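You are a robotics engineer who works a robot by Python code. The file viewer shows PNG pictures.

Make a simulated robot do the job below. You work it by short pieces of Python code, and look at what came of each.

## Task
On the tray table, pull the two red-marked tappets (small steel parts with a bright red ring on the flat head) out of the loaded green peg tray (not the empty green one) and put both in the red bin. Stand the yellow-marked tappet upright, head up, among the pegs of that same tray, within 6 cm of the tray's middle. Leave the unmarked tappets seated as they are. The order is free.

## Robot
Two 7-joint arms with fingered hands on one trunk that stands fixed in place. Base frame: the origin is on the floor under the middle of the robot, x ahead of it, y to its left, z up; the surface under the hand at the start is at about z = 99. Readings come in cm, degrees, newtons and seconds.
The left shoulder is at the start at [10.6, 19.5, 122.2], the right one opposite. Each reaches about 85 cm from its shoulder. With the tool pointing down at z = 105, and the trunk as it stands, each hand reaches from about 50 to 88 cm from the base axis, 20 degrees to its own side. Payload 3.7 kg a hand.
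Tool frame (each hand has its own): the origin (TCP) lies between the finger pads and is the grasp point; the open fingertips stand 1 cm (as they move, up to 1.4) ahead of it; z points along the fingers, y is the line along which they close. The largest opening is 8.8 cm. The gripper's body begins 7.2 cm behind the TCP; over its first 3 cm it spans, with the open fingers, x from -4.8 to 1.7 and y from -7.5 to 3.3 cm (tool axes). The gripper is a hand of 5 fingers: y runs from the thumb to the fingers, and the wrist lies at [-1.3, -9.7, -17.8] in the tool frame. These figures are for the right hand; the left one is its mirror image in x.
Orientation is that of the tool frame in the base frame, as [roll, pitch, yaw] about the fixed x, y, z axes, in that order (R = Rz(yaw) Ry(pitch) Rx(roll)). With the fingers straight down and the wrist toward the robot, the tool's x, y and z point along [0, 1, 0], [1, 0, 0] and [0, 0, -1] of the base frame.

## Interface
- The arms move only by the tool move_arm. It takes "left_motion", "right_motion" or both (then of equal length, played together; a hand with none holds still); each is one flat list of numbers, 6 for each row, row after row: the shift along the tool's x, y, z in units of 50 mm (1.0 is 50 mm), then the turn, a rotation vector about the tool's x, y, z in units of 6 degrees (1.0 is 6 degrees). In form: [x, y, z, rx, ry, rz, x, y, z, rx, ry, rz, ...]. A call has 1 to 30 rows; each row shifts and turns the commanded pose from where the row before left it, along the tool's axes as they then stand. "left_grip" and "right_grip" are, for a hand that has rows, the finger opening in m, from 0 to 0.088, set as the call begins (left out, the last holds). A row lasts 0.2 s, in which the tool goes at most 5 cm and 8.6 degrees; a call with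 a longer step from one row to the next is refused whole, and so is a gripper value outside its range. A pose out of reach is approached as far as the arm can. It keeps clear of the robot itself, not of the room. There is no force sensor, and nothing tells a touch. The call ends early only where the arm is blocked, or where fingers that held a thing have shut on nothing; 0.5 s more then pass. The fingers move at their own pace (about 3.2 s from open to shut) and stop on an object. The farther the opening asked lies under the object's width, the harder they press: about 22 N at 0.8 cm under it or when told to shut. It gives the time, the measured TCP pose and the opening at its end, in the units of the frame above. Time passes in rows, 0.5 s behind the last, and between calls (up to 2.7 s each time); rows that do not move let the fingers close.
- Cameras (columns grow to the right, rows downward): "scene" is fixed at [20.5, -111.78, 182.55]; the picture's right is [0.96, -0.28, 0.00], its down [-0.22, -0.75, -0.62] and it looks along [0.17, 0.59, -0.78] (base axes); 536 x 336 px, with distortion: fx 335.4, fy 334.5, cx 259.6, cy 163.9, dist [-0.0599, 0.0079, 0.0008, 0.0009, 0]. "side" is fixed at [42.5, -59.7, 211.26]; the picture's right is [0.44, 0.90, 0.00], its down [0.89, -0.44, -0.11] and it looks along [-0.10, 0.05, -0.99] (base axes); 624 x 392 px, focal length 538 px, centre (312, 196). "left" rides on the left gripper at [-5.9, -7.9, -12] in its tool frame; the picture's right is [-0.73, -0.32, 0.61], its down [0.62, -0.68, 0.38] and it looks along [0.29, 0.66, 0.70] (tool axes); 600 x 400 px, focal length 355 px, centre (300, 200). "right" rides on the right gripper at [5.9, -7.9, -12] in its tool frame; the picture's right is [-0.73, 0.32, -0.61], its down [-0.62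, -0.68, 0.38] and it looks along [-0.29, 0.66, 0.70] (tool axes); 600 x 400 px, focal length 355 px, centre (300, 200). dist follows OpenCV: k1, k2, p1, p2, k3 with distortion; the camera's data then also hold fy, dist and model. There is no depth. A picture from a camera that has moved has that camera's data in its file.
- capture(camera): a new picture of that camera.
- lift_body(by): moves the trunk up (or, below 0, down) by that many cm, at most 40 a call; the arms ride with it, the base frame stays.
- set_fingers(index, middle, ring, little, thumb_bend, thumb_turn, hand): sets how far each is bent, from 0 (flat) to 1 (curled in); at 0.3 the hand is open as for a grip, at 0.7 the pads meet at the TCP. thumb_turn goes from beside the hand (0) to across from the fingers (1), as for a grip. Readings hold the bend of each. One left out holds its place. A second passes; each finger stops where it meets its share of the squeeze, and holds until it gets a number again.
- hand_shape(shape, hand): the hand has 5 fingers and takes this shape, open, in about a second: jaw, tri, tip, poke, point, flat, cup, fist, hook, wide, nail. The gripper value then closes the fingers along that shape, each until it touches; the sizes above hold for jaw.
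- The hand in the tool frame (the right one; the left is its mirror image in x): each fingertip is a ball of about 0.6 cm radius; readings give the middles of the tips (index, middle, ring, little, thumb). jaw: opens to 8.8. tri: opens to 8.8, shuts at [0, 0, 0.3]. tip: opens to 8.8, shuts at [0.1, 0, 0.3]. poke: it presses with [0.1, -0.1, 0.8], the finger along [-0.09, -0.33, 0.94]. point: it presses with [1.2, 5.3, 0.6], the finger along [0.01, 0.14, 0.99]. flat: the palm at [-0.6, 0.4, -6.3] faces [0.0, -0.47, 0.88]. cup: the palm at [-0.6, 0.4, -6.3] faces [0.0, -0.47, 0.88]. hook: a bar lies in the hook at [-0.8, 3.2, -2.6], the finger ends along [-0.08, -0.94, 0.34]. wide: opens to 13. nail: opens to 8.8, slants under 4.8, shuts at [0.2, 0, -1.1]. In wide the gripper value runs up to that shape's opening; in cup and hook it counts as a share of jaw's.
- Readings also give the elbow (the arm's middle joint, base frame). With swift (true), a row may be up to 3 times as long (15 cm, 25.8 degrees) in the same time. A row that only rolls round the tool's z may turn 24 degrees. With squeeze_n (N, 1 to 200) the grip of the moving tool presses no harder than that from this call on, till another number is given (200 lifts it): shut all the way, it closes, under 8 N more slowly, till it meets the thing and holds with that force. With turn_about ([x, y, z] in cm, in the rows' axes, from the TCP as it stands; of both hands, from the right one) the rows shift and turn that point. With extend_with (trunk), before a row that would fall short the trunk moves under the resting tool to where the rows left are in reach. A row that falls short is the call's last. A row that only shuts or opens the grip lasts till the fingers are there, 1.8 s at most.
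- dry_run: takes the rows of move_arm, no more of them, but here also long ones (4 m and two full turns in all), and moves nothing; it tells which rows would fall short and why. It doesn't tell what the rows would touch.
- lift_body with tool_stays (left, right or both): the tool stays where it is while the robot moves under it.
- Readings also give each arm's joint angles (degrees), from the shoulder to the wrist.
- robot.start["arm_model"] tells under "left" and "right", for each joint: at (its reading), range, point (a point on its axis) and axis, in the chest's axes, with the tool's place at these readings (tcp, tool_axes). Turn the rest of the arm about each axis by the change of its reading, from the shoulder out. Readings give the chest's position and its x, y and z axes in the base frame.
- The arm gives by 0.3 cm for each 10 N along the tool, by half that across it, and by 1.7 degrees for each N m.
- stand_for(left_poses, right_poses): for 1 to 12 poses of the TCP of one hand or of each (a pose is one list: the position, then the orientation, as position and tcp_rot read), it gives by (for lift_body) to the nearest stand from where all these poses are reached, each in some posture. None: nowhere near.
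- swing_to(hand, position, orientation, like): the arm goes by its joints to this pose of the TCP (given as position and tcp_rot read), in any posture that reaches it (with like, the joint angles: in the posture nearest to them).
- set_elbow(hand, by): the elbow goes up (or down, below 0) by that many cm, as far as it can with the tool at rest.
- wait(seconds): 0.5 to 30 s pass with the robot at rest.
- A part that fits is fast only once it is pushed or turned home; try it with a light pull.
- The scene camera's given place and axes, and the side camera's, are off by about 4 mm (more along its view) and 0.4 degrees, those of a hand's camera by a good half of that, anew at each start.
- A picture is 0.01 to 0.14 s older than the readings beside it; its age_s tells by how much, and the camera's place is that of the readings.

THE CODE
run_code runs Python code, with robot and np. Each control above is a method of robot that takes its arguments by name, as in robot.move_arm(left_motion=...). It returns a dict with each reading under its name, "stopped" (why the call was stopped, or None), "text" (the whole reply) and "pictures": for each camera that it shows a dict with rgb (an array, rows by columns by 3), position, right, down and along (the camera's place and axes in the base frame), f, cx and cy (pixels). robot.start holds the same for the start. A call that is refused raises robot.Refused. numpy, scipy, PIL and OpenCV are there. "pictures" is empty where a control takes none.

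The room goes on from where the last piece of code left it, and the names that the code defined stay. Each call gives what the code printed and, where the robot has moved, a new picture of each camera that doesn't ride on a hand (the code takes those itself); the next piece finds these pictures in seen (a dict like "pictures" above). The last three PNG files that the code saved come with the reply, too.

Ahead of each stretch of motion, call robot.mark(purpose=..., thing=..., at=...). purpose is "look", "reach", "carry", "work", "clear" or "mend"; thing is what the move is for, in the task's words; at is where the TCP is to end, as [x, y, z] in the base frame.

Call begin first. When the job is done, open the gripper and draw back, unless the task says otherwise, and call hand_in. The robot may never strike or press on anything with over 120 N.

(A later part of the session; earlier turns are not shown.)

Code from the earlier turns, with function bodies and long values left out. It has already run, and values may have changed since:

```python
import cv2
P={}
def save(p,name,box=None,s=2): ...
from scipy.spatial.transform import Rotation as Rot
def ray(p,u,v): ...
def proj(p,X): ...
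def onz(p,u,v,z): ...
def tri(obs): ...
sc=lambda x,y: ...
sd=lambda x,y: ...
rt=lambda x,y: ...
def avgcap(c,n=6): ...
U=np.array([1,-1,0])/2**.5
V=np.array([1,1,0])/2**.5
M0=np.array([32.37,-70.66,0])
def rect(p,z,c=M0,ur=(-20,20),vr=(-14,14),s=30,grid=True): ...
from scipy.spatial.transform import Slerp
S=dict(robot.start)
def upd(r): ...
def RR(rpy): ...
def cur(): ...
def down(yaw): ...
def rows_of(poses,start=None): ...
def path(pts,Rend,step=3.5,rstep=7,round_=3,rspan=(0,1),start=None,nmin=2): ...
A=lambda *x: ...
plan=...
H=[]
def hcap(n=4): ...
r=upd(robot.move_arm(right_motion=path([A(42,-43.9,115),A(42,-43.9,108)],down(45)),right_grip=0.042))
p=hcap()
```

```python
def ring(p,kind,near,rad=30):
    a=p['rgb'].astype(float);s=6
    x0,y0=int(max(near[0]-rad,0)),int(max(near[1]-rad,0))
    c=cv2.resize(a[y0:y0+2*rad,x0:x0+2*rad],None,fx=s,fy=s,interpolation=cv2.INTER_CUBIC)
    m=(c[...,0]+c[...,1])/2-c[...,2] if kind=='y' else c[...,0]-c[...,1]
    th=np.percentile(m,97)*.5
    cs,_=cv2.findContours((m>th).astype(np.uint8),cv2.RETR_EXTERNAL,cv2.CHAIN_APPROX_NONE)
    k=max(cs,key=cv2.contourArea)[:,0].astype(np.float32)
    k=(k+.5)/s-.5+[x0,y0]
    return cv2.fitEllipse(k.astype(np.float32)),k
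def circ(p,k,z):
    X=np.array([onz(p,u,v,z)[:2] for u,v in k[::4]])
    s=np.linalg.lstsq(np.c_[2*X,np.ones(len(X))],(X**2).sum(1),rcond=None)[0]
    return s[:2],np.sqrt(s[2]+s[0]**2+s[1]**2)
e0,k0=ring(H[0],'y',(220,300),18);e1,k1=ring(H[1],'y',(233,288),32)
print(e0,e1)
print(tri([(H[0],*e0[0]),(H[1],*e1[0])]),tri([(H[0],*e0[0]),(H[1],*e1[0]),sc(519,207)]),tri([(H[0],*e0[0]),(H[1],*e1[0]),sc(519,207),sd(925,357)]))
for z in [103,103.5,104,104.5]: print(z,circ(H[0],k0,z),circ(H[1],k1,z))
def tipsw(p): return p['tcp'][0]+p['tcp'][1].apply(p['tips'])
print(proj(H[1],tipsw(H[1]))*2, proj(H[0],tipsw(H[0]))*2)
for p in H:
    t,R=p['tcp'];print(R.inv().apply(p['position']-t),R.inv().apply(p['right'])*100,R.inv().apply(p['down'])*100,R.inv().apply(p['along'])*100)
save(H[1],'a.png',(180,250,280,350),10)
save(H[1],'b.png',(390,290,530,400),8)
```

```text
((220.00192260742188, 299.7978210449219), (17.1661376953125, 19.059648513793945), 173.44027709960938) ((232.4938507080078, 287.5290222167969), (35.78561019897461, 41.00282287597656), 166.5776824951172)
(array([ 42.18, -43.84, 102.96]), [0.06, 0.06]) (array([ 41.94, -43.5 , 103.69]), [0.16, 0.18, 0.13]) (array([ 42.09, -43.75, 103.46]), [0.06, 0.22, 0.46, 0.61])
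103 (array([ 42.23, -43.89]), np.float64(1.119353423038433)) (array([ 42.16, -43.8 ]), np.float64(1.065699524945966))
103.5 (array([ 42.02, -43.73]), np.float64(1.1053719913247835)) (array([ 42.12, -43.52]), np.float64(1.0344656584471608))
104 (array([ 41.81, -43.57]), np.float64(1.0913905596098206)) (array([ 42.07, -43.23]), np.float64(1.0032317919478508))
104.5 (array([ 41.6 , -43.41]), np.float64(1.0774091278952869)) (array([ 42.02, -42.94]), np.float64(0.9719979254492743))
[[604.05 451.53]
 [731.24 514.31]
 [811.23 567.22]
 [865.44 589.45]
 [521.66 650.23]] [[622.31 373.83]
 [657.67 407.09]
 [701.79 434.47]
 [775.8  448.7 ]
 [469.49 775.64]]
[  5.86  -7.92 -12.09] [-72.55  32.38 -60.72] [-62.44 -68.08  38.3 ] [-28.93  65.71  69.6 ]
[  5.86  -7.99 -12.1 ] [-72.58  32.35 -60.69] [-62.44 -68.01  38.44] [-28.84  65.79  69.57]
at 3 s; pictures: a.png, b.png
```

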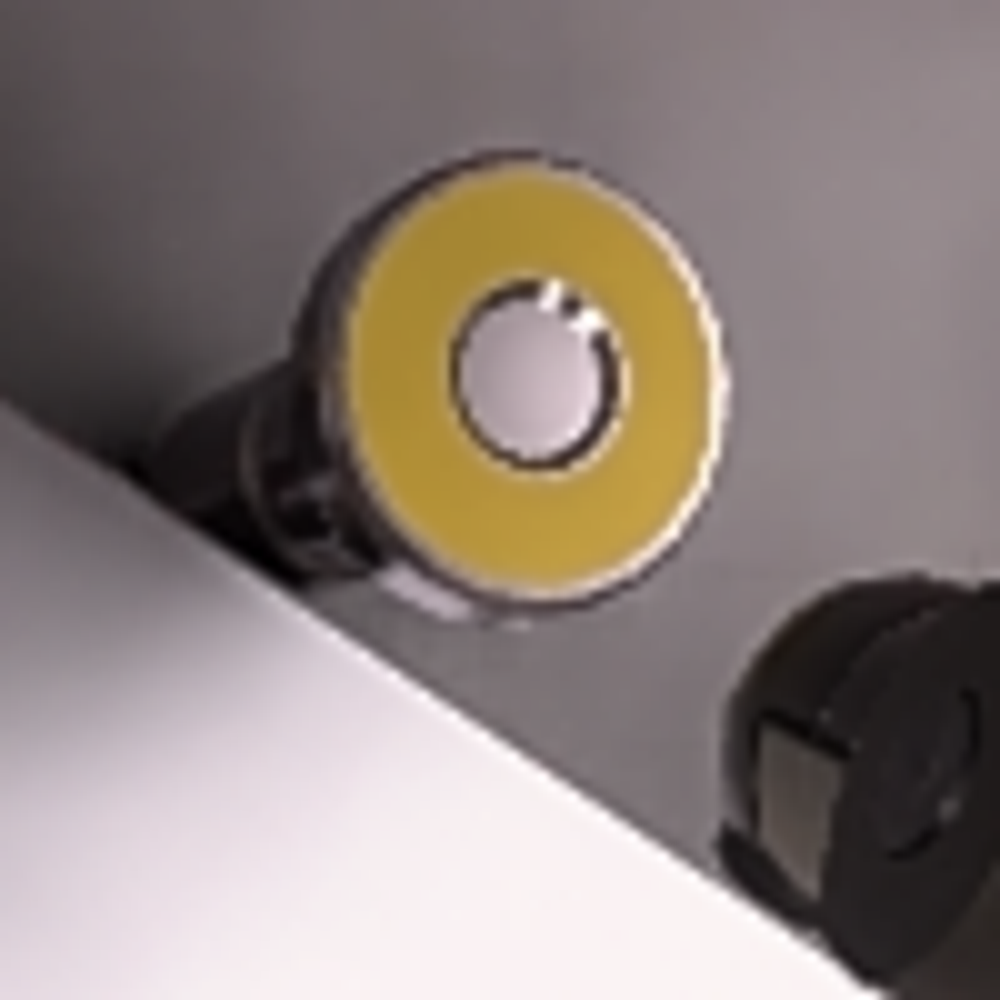

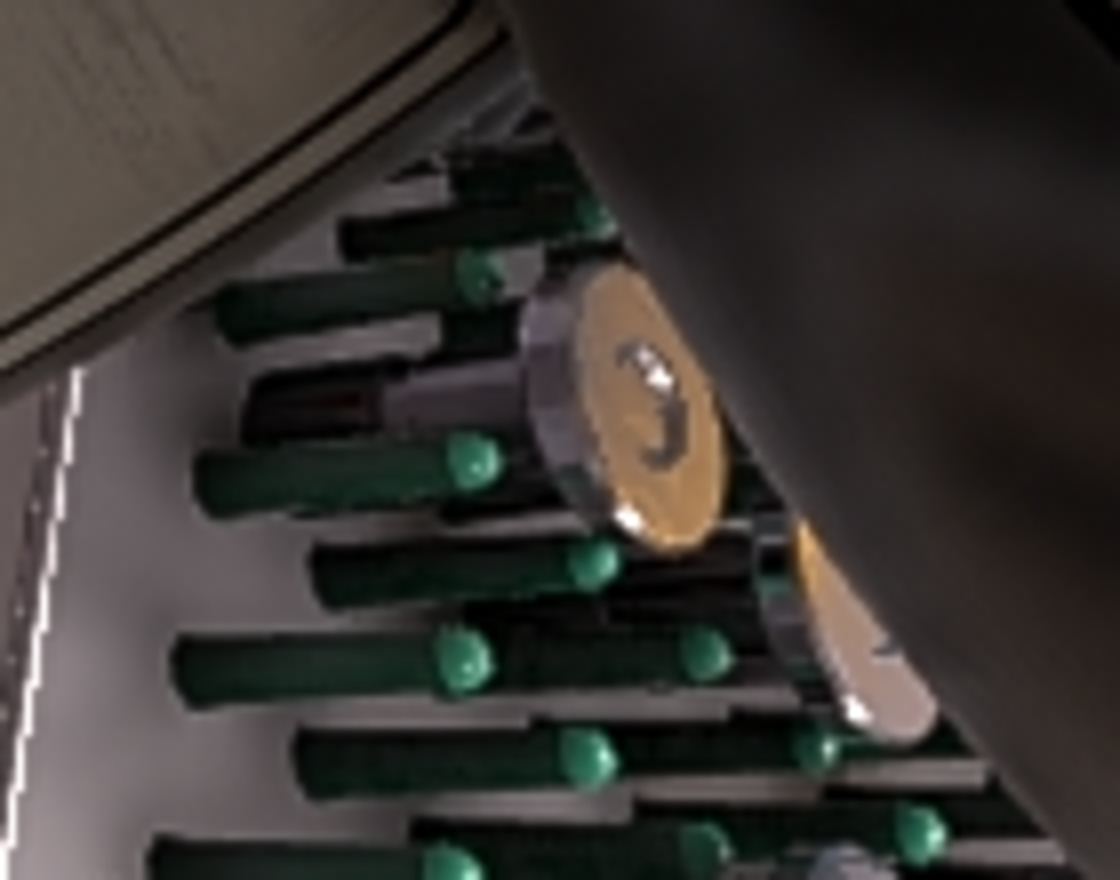

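```python
from scipy.optimize import least_squares
def blob(p,u,v,rad,fn):
    a=p['rgb'].astype(float);x0,y0=int(round(u-rad)),int(round(v-rad));x0=max(x0,0);y0=max(y0,0)
    m=fn(a[y0:y0+2*rad+1,x0:x0+2*rad+1]);b=np.median(np.r_[m[0],m[-1],m[:,0],m[:,-1]]);m=m-b
    w=np.clip((m/m.max()-.3)/.4,0,1);yy,xx=np.mgrid[:m.shape[0],:m.shape[1]]
    return (x0+(w*xx).sum()/w.sum(),y0+(w*yy).sum()/w.sum())
dark=lambda a:-a.mean(2);red=lambda a:a[...,0]-a[...,1]
CAM={'sc':P['scene'],'sd':P['side'],0:H[0],1:H[1]}
OB={}
def add(n,c,uv,s=.5): OB.setdefault(n,{})[c]=(np.array(uv,float),s)
h2=lambda x,y:(x/2-.5,y/2-.5)
add('yel',0,e0[0],.4);add('yel',1,e1[0],.5)
add('yel','sc',ring(P['scene'],'y',sc(519,207)[1:],7)[0][0],.25);add('yel','sd',ring(P['side'],'y',sd(925,357)[1:],10)[0][0],.25)
for n,a,b in [('redA',sc(643,480),sd(497,564)),('redB',sc(551,638),sd(287,491))]:
    add(n,'sc',ring(P['scene'],'r',a[1:],8)[0][0],.25);add(n,'sd',ring(P['side'],'r',b[1:],10)[0][0],.25)
add('redA',0,h2(738,783),1)
add('hole','sc',blob(*sc(508,135),3,dark),.3);add('hole','sd',blob(*sd(1075,322),4,dark),.3);add('hole',0,blob(H[0],*h2(333,510),7,dark),.4);add('hole',1,blob(H[1],*h2(84,592),17,dark),.5)
add('hole2',0,blob(H[0],*h2(545,479),4,dark),1);add('hole2',1,blob(H[1],*h2(435,215),9,dark),.5)
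add('dot2','sc',blob(*sc(560,99),4,red),.7);add('dot2','sd',blob(*sd(1154,379),5,red),.7);add('dot2',0,blob(H[0],*h2(342,435),8,red),1)
add('dot','sc',blob(*sc(842,542),5,red),.3);add('dot','sd',blob(*sd(528,791),6,red),.3)
add('t1','sc',sc(469,402)[1:],.5);add('t1','sd',sd(570,353)[1:],.4);add('t1',1,(390+651/8-.5,290+405/8-.5),.8)
add('t5','sc',sc(704,508)[1:],.6);add('t5','sd',sd(472,634)[1:],.4);add('t5',0,h2(769,762),1)
add('post2','sc',sc(880,553)[1:],.7);add('post2','sd',sd(446,835)[1:],.5);add('post2',0,h2(832,694),1)
add('post5','sc',sc(943,584)[1:],.7);add('post5','sd',sd(421,907)[1:],.5);add('post5',0,h2(852,681),1);add('post5',1,h2(928,241),1)
for n,a,b in [('post1',sc(318,305),sd(681,151)),('post3',sc(709,917),sd(14,686)),('post4',sc(90,594),sd(265,10))]:
    add(n,'sc',a[1:],.7);add(n,'sd',b[1:],.5)
for n,a,b in [('h1',sc(174,572),sd(354,78)),('h2',sc(181,612),sd(309,100)),('h3',sc(190,652),sd(264,122))]:
    add(n,'sc',blob(*a,3,dark),.4);add(n,'sd',blob(*b,4,dark),.4)
def adj(p,e):
    B=np.stack([p['right'],p['down'],p['along']],1);q=dict(p)
    q['position']=p['position']+B@e[:3];B2=B@Rot.from_rotvec(e[3:6],degrees=True).as_matrix()
    q['right'],q['down'],q['along']=B2.T;return q
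TIPOBS=[]
def BA(verbose=True):
    names=list(OB);hs=[c for c in CAM if not isinstance(c,str)]
    X0=np.array([tri([(CAM[c],*o[0]) for c,o in OB[n].items()])[0] for n in names])
    nc=18+6*len(hs)
    def cams(x):
        C={'sc':adj(CAM['sc'],x[:6]),'sd':adj(CAM['sd'],x[6:12])}
        for i,h in enumerate(hs): C[h]=adj(CAM[h],x[12:18]+x[18+6*i:24+6*i])
        return C
    sig=np.r_[[.3,.3,.5,.3,.3,.3]*2,[.17,.17,.25,.17,.17,.17],[.03,.03,.03,.05,.05,.05]*len(hs)]
    def f(x):
        C=cams(x);X=x[nc:].reshape(-1,3);r=[x[:nc]/sig]
        for c in C:
            idx=[i for i,n in enumerate(names) if c in OB[n]]
            if idx:
                uv=np.array([OB[names[i]][c][0] for i in idx]);s=np.array([OB[names[i]][c][1] for i in idx])
                r.append(((proj(C[c],X[idx])-uv)/s[:,None]).ravel())
        for c,i,uv,s in TIPOBS: r.append((proj(C[c],tipsw(CAM[c])[i])[0]-uv)/s)
        return np.concatenate(r)
    s=least_squares(f,np.r_[np.zeros(nc),X0.ravel()])
    sd_=np.sqrt(np.diag(np.linalg.inv(s.jac.T@s.jac)))
    X=dict(zip(names,s.x[nc:].reshape(-1,3)))
    print('chi2',2*s.cost,len(s.fun)-len(s.x),'\n',s.x[:18].reshape(3,6),'\n',sd_[12:18])
    if verbose:
        for i,n in enumerate(names): print(n,X[n],sd_[nc+3*i:nc+3*i+3])
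    return s.x[:18].reshape(3,6),X,cams(s.x)
E,X,C=BA()
print(proj(C[1],tipsw(H[1]))*2+1)
TIPOBS=[(1,0,h2(616,452),3),(0,0,h2(632,375),3)]
E,X,C=BA(False);print(X['yel'],X['redA'],X['redB'])
```

```text
chi2 10.81191426008041 39 
 [[ 0.14  0.14  0.02 -0.4   0.17 -0.14]
 [ 0.08 -0.08  0.26  0.12  0.1  -0.19]
 [-0.04 -0.07 -0.16 -0.08 -0.05  0.11]] 
 [0.15 0.12 0.17 0.14 0.13 0.14]
yel [ 42.22 -43.84 102.7 ] [0.11 0.11 0.25]
redA [ 42.09 -67.33 105.81] [0.12 0.15 0.26]
redB [ 34.44 -75.04 105.88] [0.13 0.16 0.27]
hole [ 43.96 -35.72 100.54] [0.12 0.12 0.32]
hole2 [ 55.64 -47.36 100.38] [0.46 0.41 0.63]
dot2 [ 48.35 -33.39 100.59] [0.17 0.15 0.39]
dot [ 52.99 -71.26 100.39] [0.15 0.17 0.32]
t1 [ 34.39 -59.77 105.88] [0.11 0.14 0.22]
t5 [ 44.59 -69.89 105.75] [0.13 0.16 0.29]
post2 [ 52.53 -75.11 105.96] [0.16 0.18 0.31]
post5 [ 55.04 -77.65 105.76] [0.15 0.19 0.26]
post1 [ 27.79 -50.5  105.74] [0.15 0.16 0.45]
post3 [ 37.12 -90.65 106.16] [0.17 0.22 0.39]
post4 [ 12.36 -65.99 105.86] [0.19 0.18 0.43]
h1 [ 16.56 -63.62 101.97] [0.16 0.17 0.35]
h2 [ 16.55 -66.16 101.88] [0.16 0.17 0.35]
h3 [ 16.56 -68.69 101.9 ] [0.16 0.17 0.35]
[[607.2  454.12]
 [733.42 516.78]
 [812.48 568.96]
 [866.01 590.82]
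 [526.56 651.19]]
chi2 12.113978169104609 43 
 [[ 0.14  0.17  0.04 -0.44  0.17 -0.15]
 [ 0.09 -0.07  0.28  0.12  0.1  -0.2 ]
 [-0.16 -0.03 -0.1  -0.06 -0.05  0.1 ]] 
 [0.1  0.09 0.16 0.14 0.13 0.14]
[ 42.23 -43.81 102.52] [ 42.11 -67.33 105.64] [ 34.45 -75.05 105.71]
at 3 s; pictures: none, as the robot has not moved
```

```python
robot.mark(purpose='reach',thing='yellow-marked tappet',at=[42.25,-43.87,102.7])
r=upd(robot.move_arm(right_motion=path([A(42.25,-43.87,102.7)],down(45),step=2),right_grip=0.036))
p=hcap();CAM[2]=p;print(p['tips'])
e2,k2=ring(p,'y',proj(p,X['yel'])[0],40);print(e2)
add('yel',2,e2[0],.7)
print(proj(adj(p,E[2]),[X['hole'],X['hole2'],X['t1'],X['post5']])*2+1)
save(p,'a.png',None,2);save(p,'b.png',(220,190,370,350),6)
```

```text
t 4.5 stop None pos [42.26, -43.82, 102.83] rot [180.0, -0.1, 45.1] gap 3.71
[[-0.05  2.42  0.31]
 [-0.8  -0.24 -3.88]
 [-2.12 -0.56 -4.7 ]
 [-3.03 -0.49 -5.14]
 [-0.01 -2.34  0.2 ]]
((271.9357604980469, 260.8294372558594), (56.892738342285156, 79.35740661621094), 179.0736541748047)
[[ 112.17  550.92]
 [ 506.64  134.05]
 [1105.51  671.72]
 [1014.3   195.73]]
at 4 s; pictures: scene, side, a.png, b.png
```

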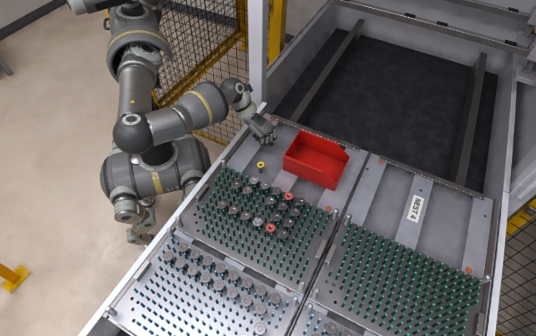

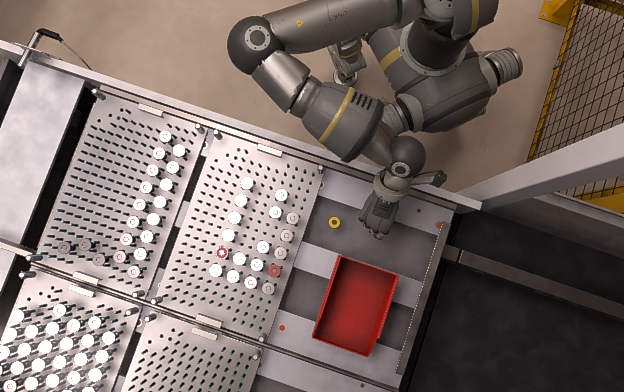

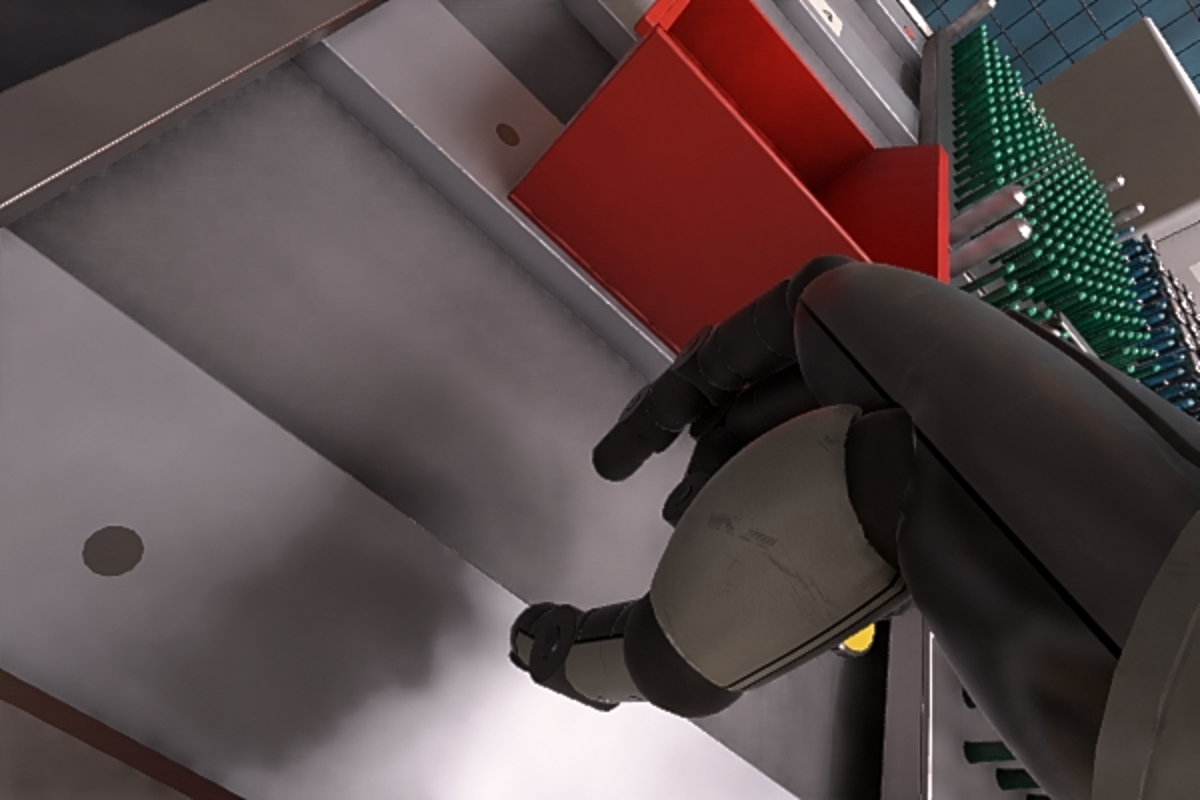

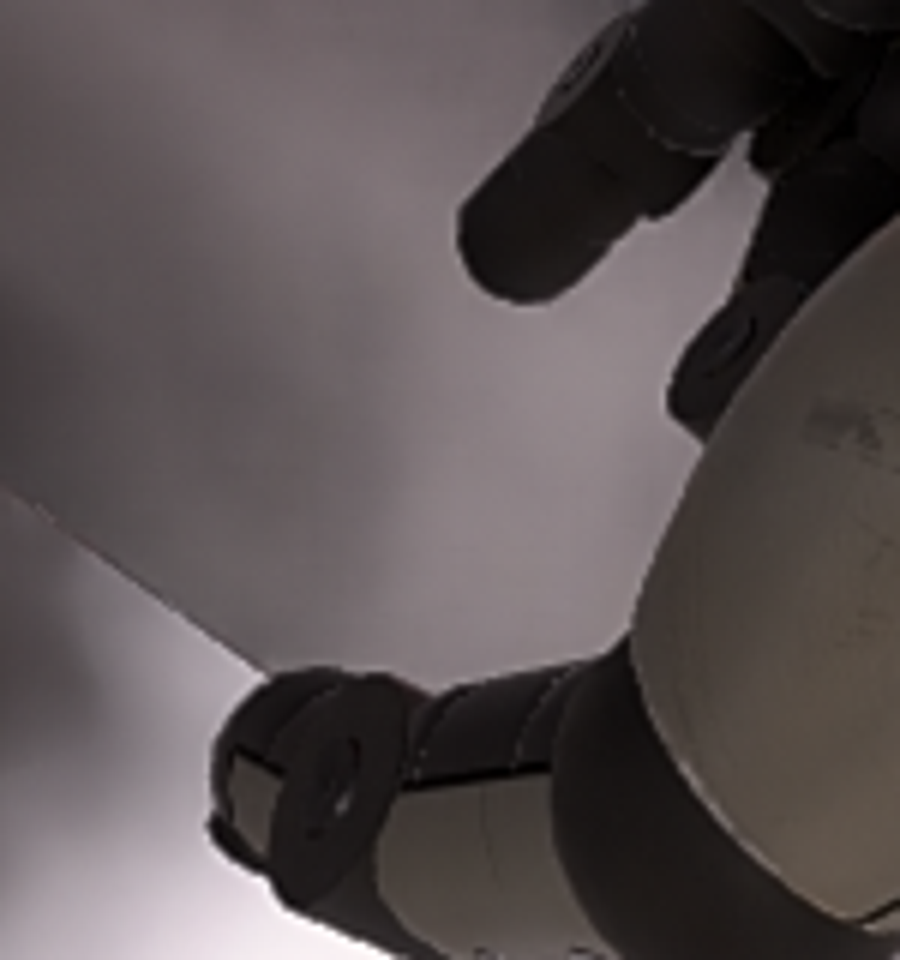

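```python
del OB['yel'][2]
add('hole',2,blob(H[2],*h2(112,551),21,dark),.5);add('hole2',2,blob(H[2],*h2(507,134),9,dark),.7)
add('post5',2,h2(1017,197),1);add('post2',2,h2(1022,230),1)
P2={c:avgcap(c) for c in ['scene','side']}
add('yel2','sc',ring(P2['scene'],'y',(260,164),7)[0][0],.25);add('yel2','sd',ring(P2['side'],'y',(334,222),10)[0][0],.25)
TIPOBS.append((2,0,h2(613,460),3))
E,X,C=BA()
print(proj(C[2],X['yel2'])*2+1, onz(C['sd'],*OB['yel2']['sd'][0],X['yel'][2]),onz(C['sc'],*OB['yel2']['sc'][0],X['yel'][2]))
save(P2['scene'],'a.png',(200,110,340,250),7)
save(P2['side'],'b.png',(150,130,460,370),4)
save(np.abs(P2['side']['rgb'].astype(int)-P['side']['rgb']).clip(0,80)*3,'c.png',None,2)
```

```text
chi2 14.416872687641693 54 
 [[ 0.13  0.14  0.08 -0.43  0.17 -0.11]
 [ 0.08 -0.07  0.3   0.13  0.11 -0.16]
 [-0.15 -0.05 -0.14 -0.06 -0.04  0.08]] 
 [0.08 0.08 0.15 0.13 0.12 0.13]
yel [ 42.23 -43.81 102.56] [0.08 0.11 0.18]
redA [ 42.1  -67.32 105.69] [0.09 0.14 0.19]
redB [ 34.43 -75.03 105.76] [0.1  0.16 0.22]
hole [ 43.98 -35.67 100.37] [0.09 0.1  0.24]
hole2 [ 55.66 -47.32 100.27] [0.22 0.22 0.29]
dot2 [ 48.38 -33.34 100.42] [0.15 0.14 0.34]
dot [ 53.   -71.26 100.25] [0.12 0.16 0.26]
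t1 [ 34.4  -59.75 105.77] [0.09 0.14 0.15]
t5 [ 44.6  -69.88 105.63] [0.11 0.16 0.23]
post2 [ 52.52 -75.12 105.79] [0.12 0.18 0.18]
post5 [ 55.04 -77.64 105.7 ] [0.12 0.18 0.18]
post1 [ 27.79 -50.46 105.62] [0.13 0.16 0.42]
post3 [ 37.11 -90.65 106.05] [0.15 0.22 0.36]
post4 [ 12.34 -65.96 105.75] [0.17 0.18 0.39]
h1 [ 16.55 -63.59 101.85] [0.14 0.16 0.31]
h2 [ 16.54 -66.13 101.76] [0.14 0.17 0.31]
h3 [ 16.55 -68.66 101.78] [0.14 0.17 0.31]
yel2 [ 38.59 -52.55 102.56] [0.09 0.13 0.24]
[[847.7  610.67]] [ 38.59 -52.55 102.56] [ 38.57 -52.54 102.56]
at 4 s; pictures: a.png, b.png, c.png
```

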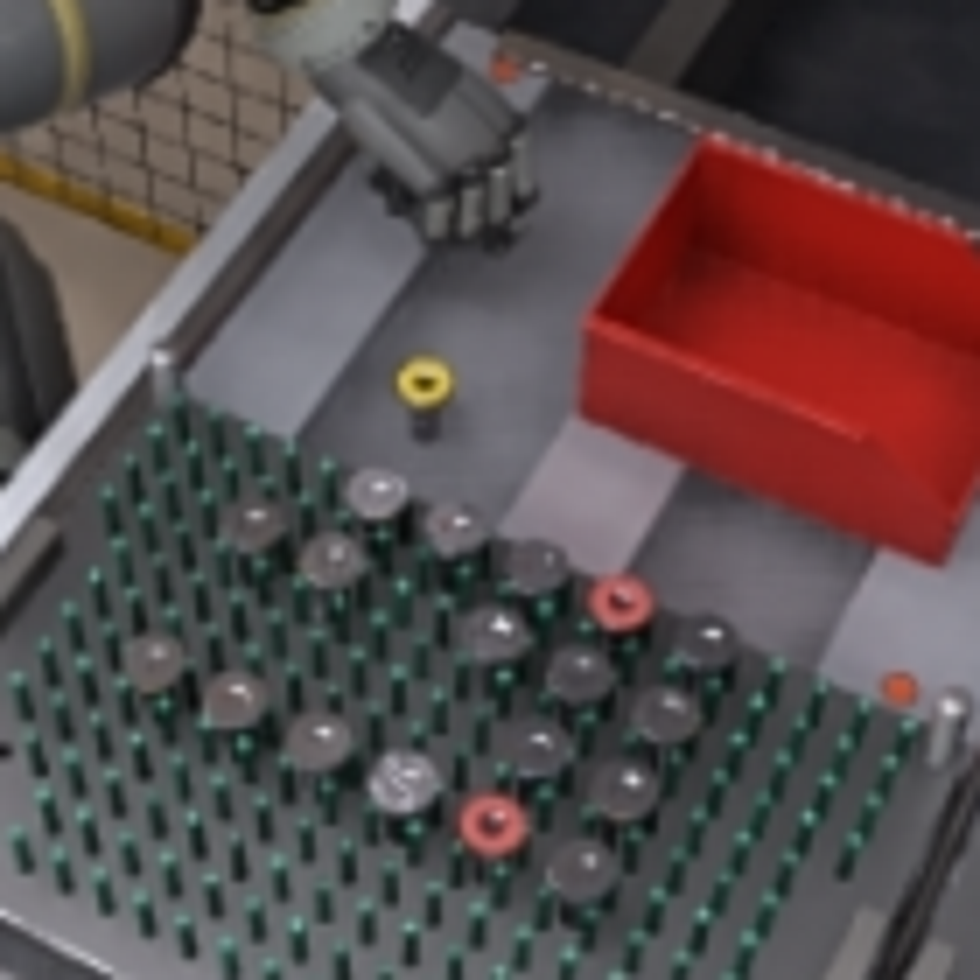

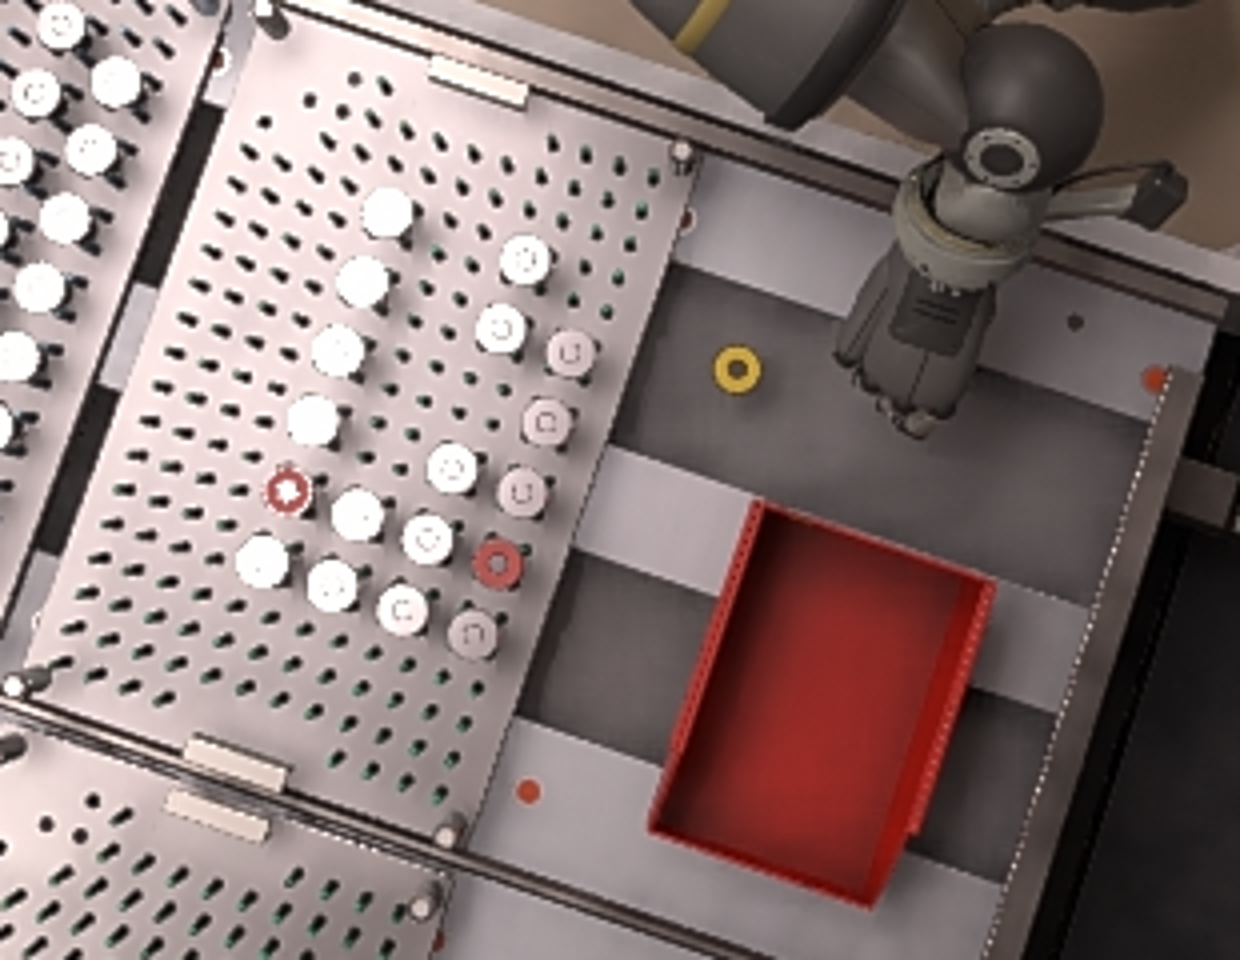

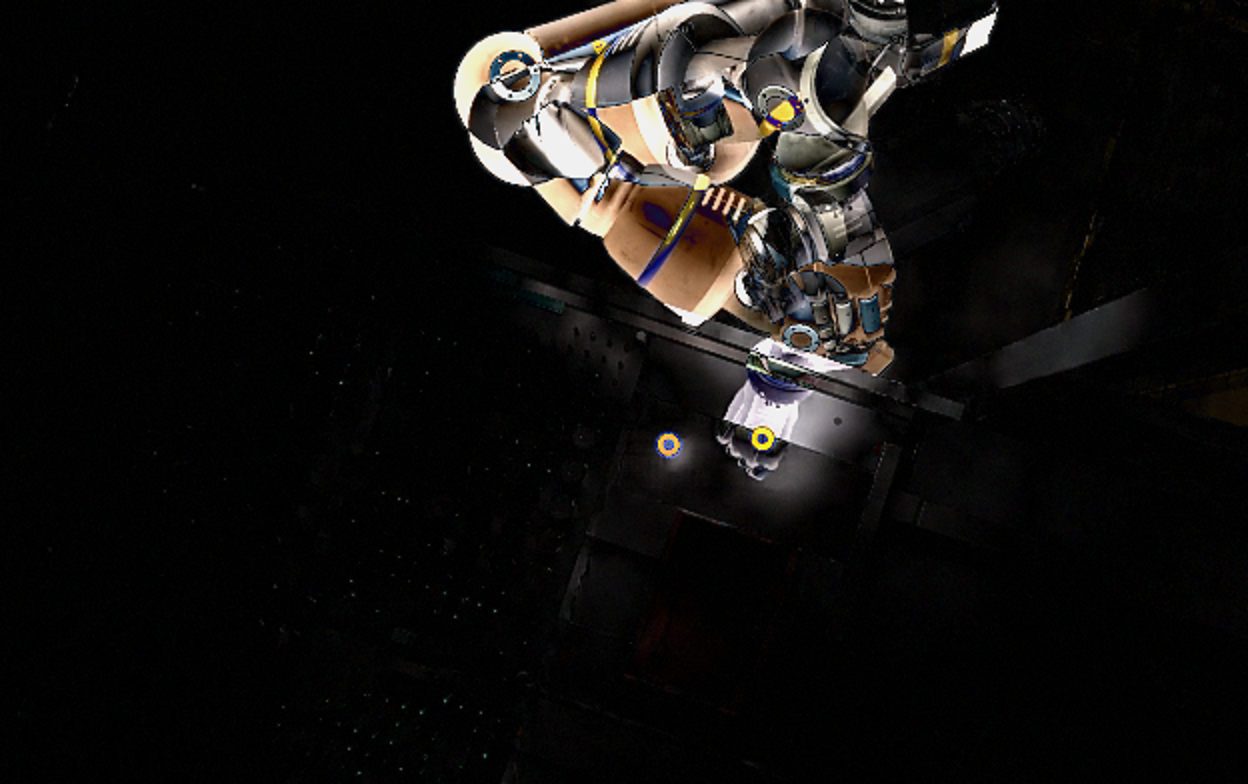

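```python
robot.mark(purpose='mend',thing='yellow-marked tappet',at=[38.6,-52.55,102.6])
r=upd(robot.move_arm(right_motion=path([A(41.3,-46.2,106),A(38.6,-52.55,106.3),A(38.6,-52.55,102.6)],down(45),step=2,round_=1.5),right_grip=0.036))
p=hcap();CAM[3]=p;print(p['tips'])
e3,k3=ring(p,'y',proj(p,X['yel2'])[0],40);print(e3)
print(proj(adj(p,E[2]),[X['yel2'],X['hole'],X['hole2'],X['t1'],X['post5']])*2+1)
save(p,'a.png',None,2);save(p,'b.png',(220,190,370,350),6)
```

```text
t 6.5 stop None pos [38.69, -52.56, 102.74] rot [179.9, -0.2, 44.7] gap 3.71
[[-0.05  2.42  0.31]
 [-0.8  -0.24 -3.88]
 [-2.12 -0.56 -4.7 ]
 [-3.03 -0.49 -5.14]
 [-0.01 -2.34  0.2 ]]
((293.7784118652344, 267.15240478515625), (38.585567474365234, 51.612239837646484), 157.25804138183594)
[[ 587.56  540.56]
 [-979.08  369.34]
 [ 184.84  -56.57]
 [ 944.53  623.94]
 [ 919.56  101.79]]
at 7 s; pictures: scene, side, a.png, b.png
```

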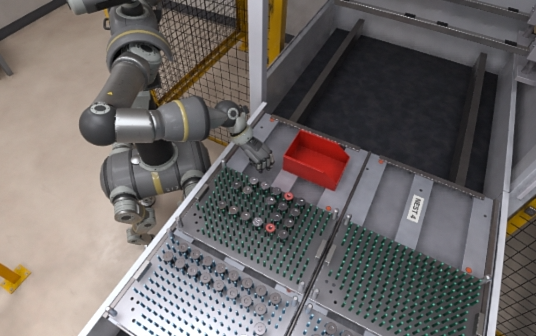

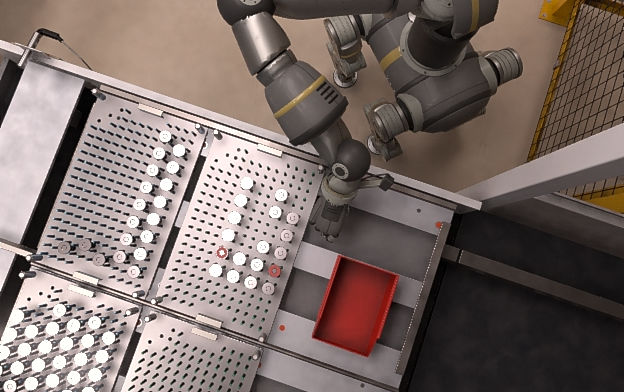

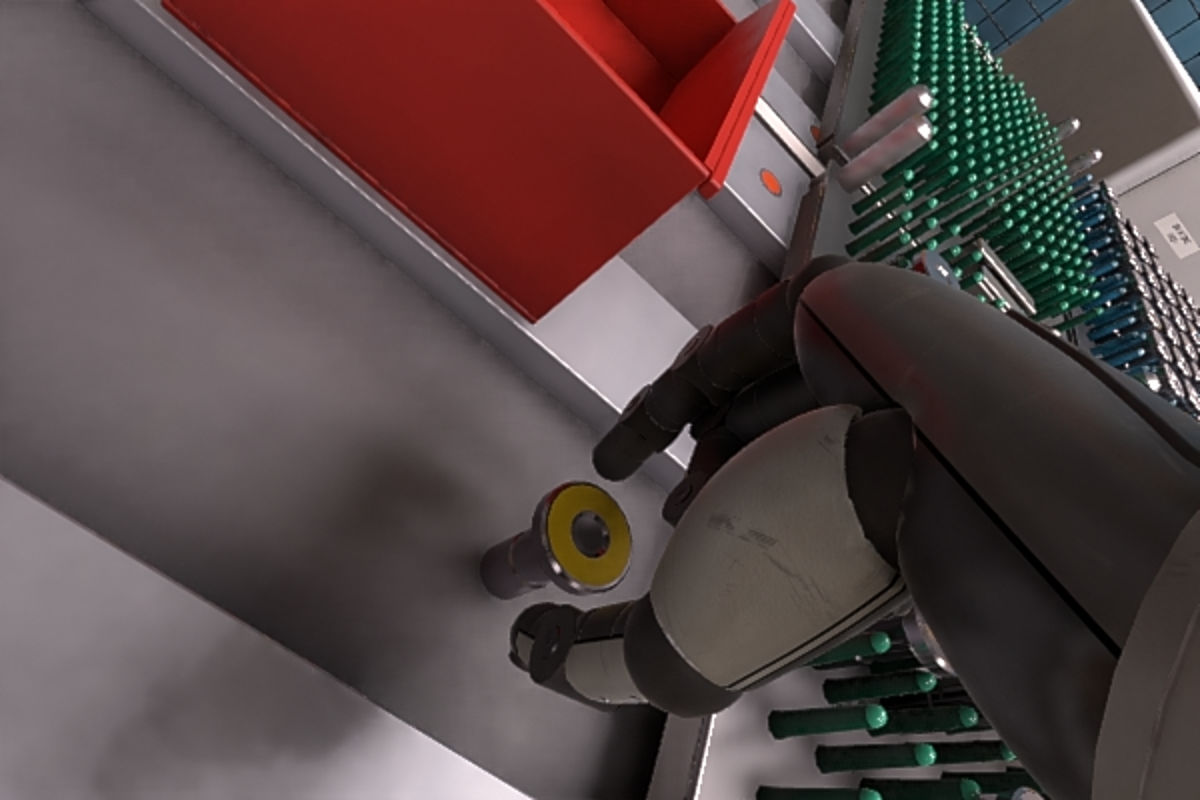

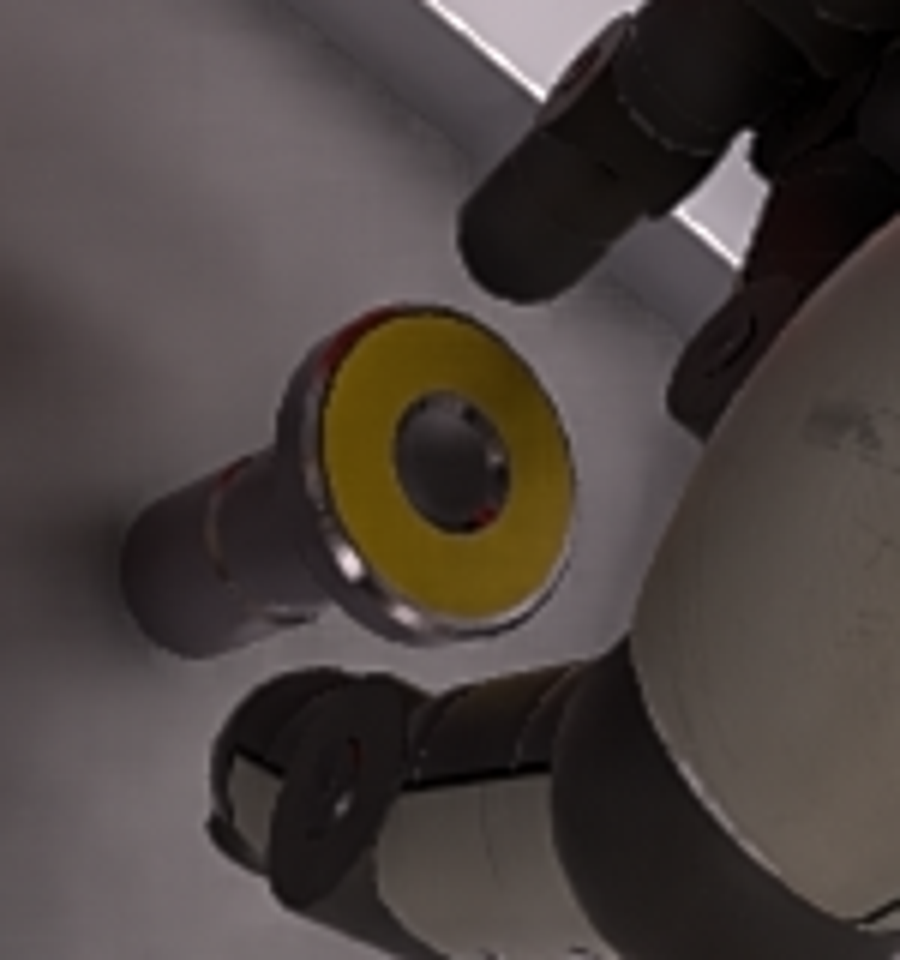

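```python
def ringc(p,k,z):
    c,r_=circ(p,k,z);return proj(p,np.r_[c,z])[0]
add('yel2',3,ringc(H[3],k3,102.56),.6);add('yel',1,ringc(H[1],k1,102.56),.5)
add('dot',3,blob(H[3],*h2(770,182),10,red),.7);add('post5',3,h2(923,96),1.2);add('post2',3,h2(924,128),1.2);add('t5',3,h2(942,271),1.2)
E,X,C=BA(False)
def tool(p,x): return p['tcp'][1].inv().apply(x-p['tcp'][0])
print(X['yel'],X['yel2'],tool(H[3],X['yel2']))
print(circ(C[3],k3,X['yel2'][2]),circ(C[1],k1,X['yel'][2]))
def drawc(im,p,c,rad,box,s,col=(0,255,255)):
    t=np.linspace(0,2*np.pi,40);uv=proj(p,np.array(c)+rad*np.c_[np.cos(t),np.sin(t),0*t])
    cv2.polylines(im,[(((uv+.5)-box[:2])*s).round().astype(np.int32)],True,col,1,cv2.LINE_AA)
def zoom(p,box,s,g=.7):
    a=p['rgb'][box[1]:box[3],box[0]:box[2]]
    return cv2.resize((255*(a/255.)**g).astype(np.uint8),None,fx=s,fy=s,interpolation=cv2.INTER_CUBIC)
box=np.array([225,205,345,345]);im=zoom(H[3],box,7)
y=X['yel2']
for dz,rad in [(0,1.2),(-.5,1.2),(-3.7,.7)]: drawc(im,C[3],y+[0,0,dz],rad,box,7)
for t in tipsw(H[3])[[0,4]]: drawc(im,C[3],t,.55,box,7,(255,0,0))
save(im,'a.png',None,1)
```

```text
chi2 26.513780162371766 64 
 [[ 0.19  0.11  0.2  -0.41  0.15 -0.18]
 [ 0.1  -0.04  0.42  0.13  0.11 -0.25]
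 [-0.15 -0.02 -0.12  0.    0.01  0.03]] 
 [0.08 0.08 0.14 0.12 0.11 0.13]
[ 42.24 -43.81 102.66] [ 38.64 -52.54 102.69] [-0.02 -0.05  0.05]
(array([ 38.65, -52.54]), np.float64(1.091580231273733)) (array([ 42.23, -43.81]), np.float64(1.0871760215494437))
at 7 s; pictures: a.png
```

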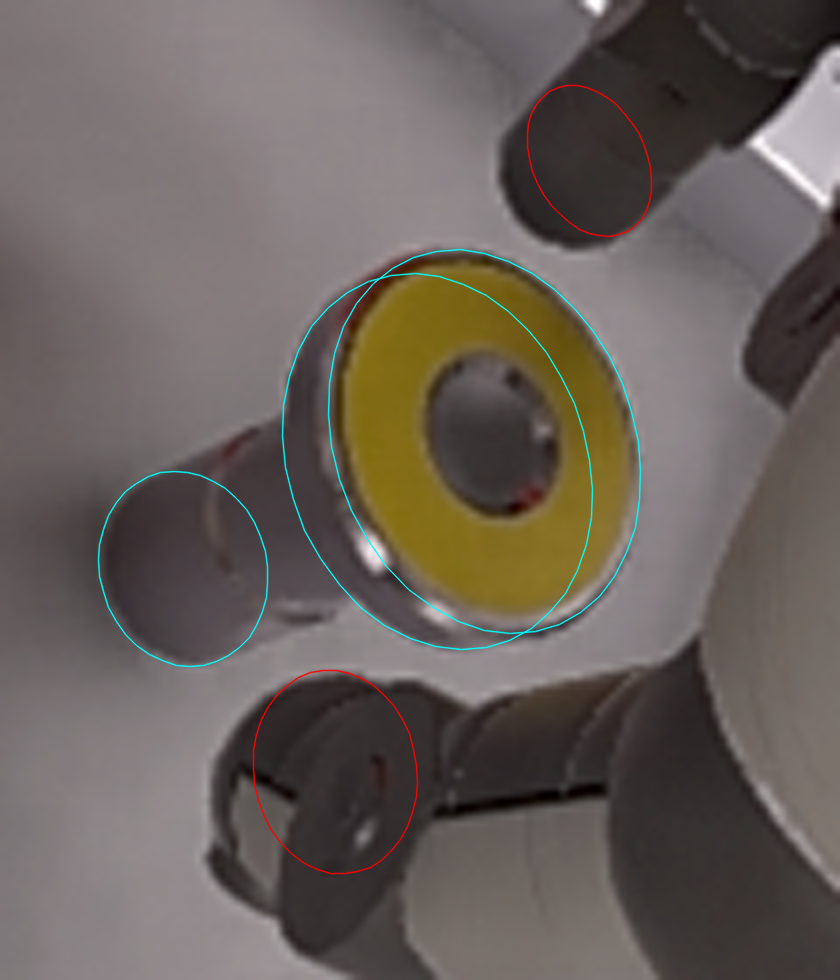

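```python
robot.mark(purpose='reach',thing='yellow-marked tappet',at=[38.65,-52.55,102.65])
r=upd(robot.move_arm(right_motion=[0,0,0.02,0,0,0]+[0]*18,right_grip=0.0,squeeze_n=9))
p=hcap();print(p['tips'],S['right_finger_gap'])
def inhand(p,kind,rad0=1.09,near=(293,267)):
    q=adj(p,E[2]);e,k=ring(p,kind,near,40);z=p['tcp'][0][2]
    for _ in range(3):
        c,rr=circ(q,k,z);z=q['position'][2]-(q['position'][2]-z)*rad0/rr
    return np.r_[c,z],e
y,e=inhand(p,'y');print(y,tool(p,y),e)
q=adj(p,E[2]);im=zoom(p,box,7)
y=X['yel2']
for dz,rad in [(0,1.2),(-.5,1.2),(-3.7,.7)]: drawc(im,q,y+[0,0,dz],rad,box,7)
save(im,'a.png',None,1)
```

```text
t 7.8 stop None pos [38.63, -52.58, 102.51] rot [179.9, -0.2, 44.7] gap 2.33
[[-0.01  1.61  0.36]
 [-0.67 -0.3  -4.02]
 [-2.12 -0.56 -4.7 ]
 [-3.1  -0.58 -5.43]
 [-0.01 -1.74  0.25]] 2.33
[ 38.73 -52.66 102.74] [ 0.01  0.13 -0.23] ((297.02618408203125, 265.0230407714844), (37.634071350097656, 52.1982536315918), 155.58900451660156)
at 8 s; pictures: scene, side, a.png
```

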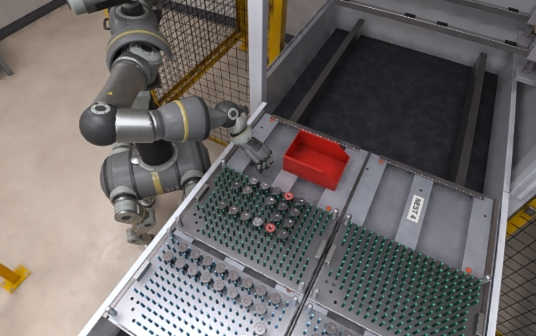

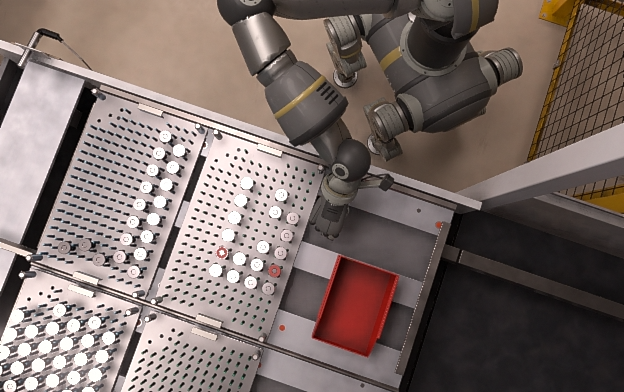

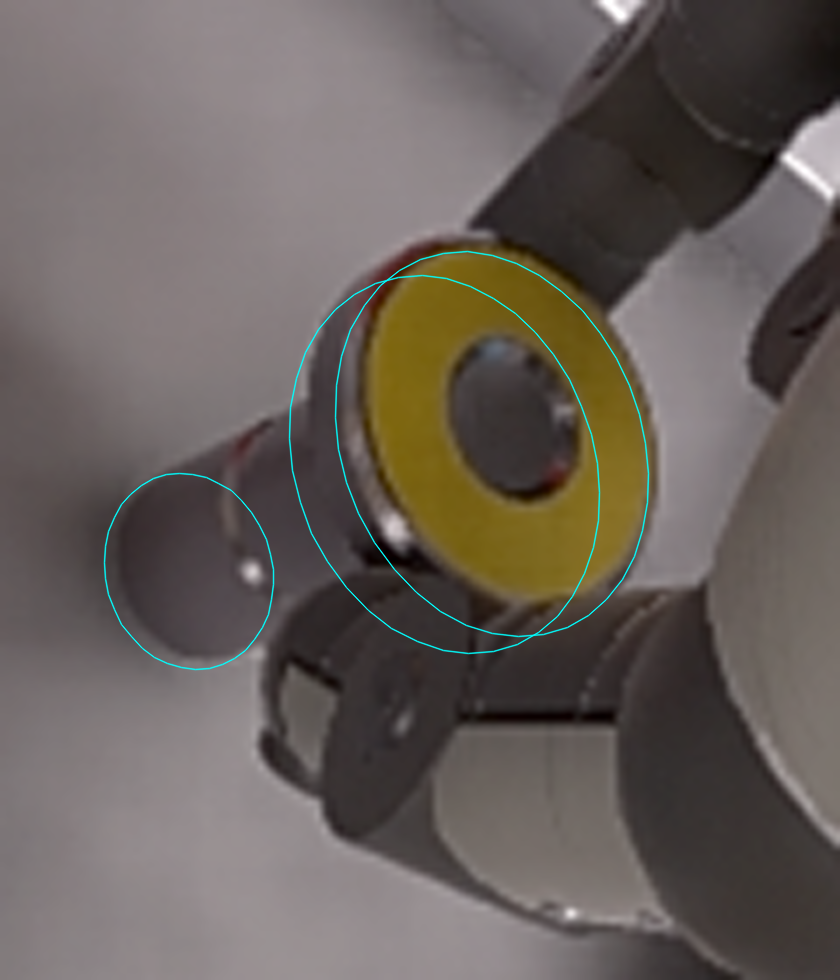

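```python
T=X['redB']+1.8*(-4*U+2*V);print(T,X['redB'],X['redA'],X['h2'])
robot.mark(purpose='carry',thing='yellow-marked tappet',at=[float(T[0]),float(T[1]),105.6])
r=upd(robot.move_arm(right_motion=path([A(38.63,-52.58,111.6),A(T[0],T[1],111.6),A(T[0],T[1],109.3)],down(45),step=2.2,round_=2)))
p=hcap();CAM[5]=p;print(p['tips'],S['right_finger_gap'])
y,e=inhand(p,'y');print(y,tool(p,y),e)
save(p,'a.png',None,2)
q=adj(p,E[2]);box2=np.array([180,200,350,370]);im=zoom(p,box2,6)
for dz,rad in [(0,1.2),(-.5,1.2),(-3.7,.7)]: drawc(im,q,y+[0,0,dz],rad,box2,6)
for a in (-.9,.9):
    for b in (-.9,.9): drawc(im,q,A(T[0],T[1],104.5)+a*U+b*V,.25,box2,6,(255,0,0))
save(im,'b.png',None,1)
```

```text
[ 31.95 -67.34 105.84] [ 34.5  -74.98 105.84] [ 42.14 -67.27 105.78] [ 16.63 -66.13 101.85]
t 11.0 stop None pos [31.98, -67.25, 109.34] rot [179.7, 0.1, 44.8] gap 1.93
[[ 0.08  1.15  0.22]
 [-0.65 -0.12 -4.99]
 [-2.15 -0.52 -5.45]
 [-3.08 -0.53 -5.92]
 [ 0.09 -1.19  0.09]] 1.93
[ 32.28 -67.64 110.28] [-0.06  0.5  -0.94] ((310.2362365722656, 255.4522247314453), (36.397884368896484, 54.21390914916992), 153.9644317626953)
at 11 s; pictures: scene, side, a.png, b.png
```

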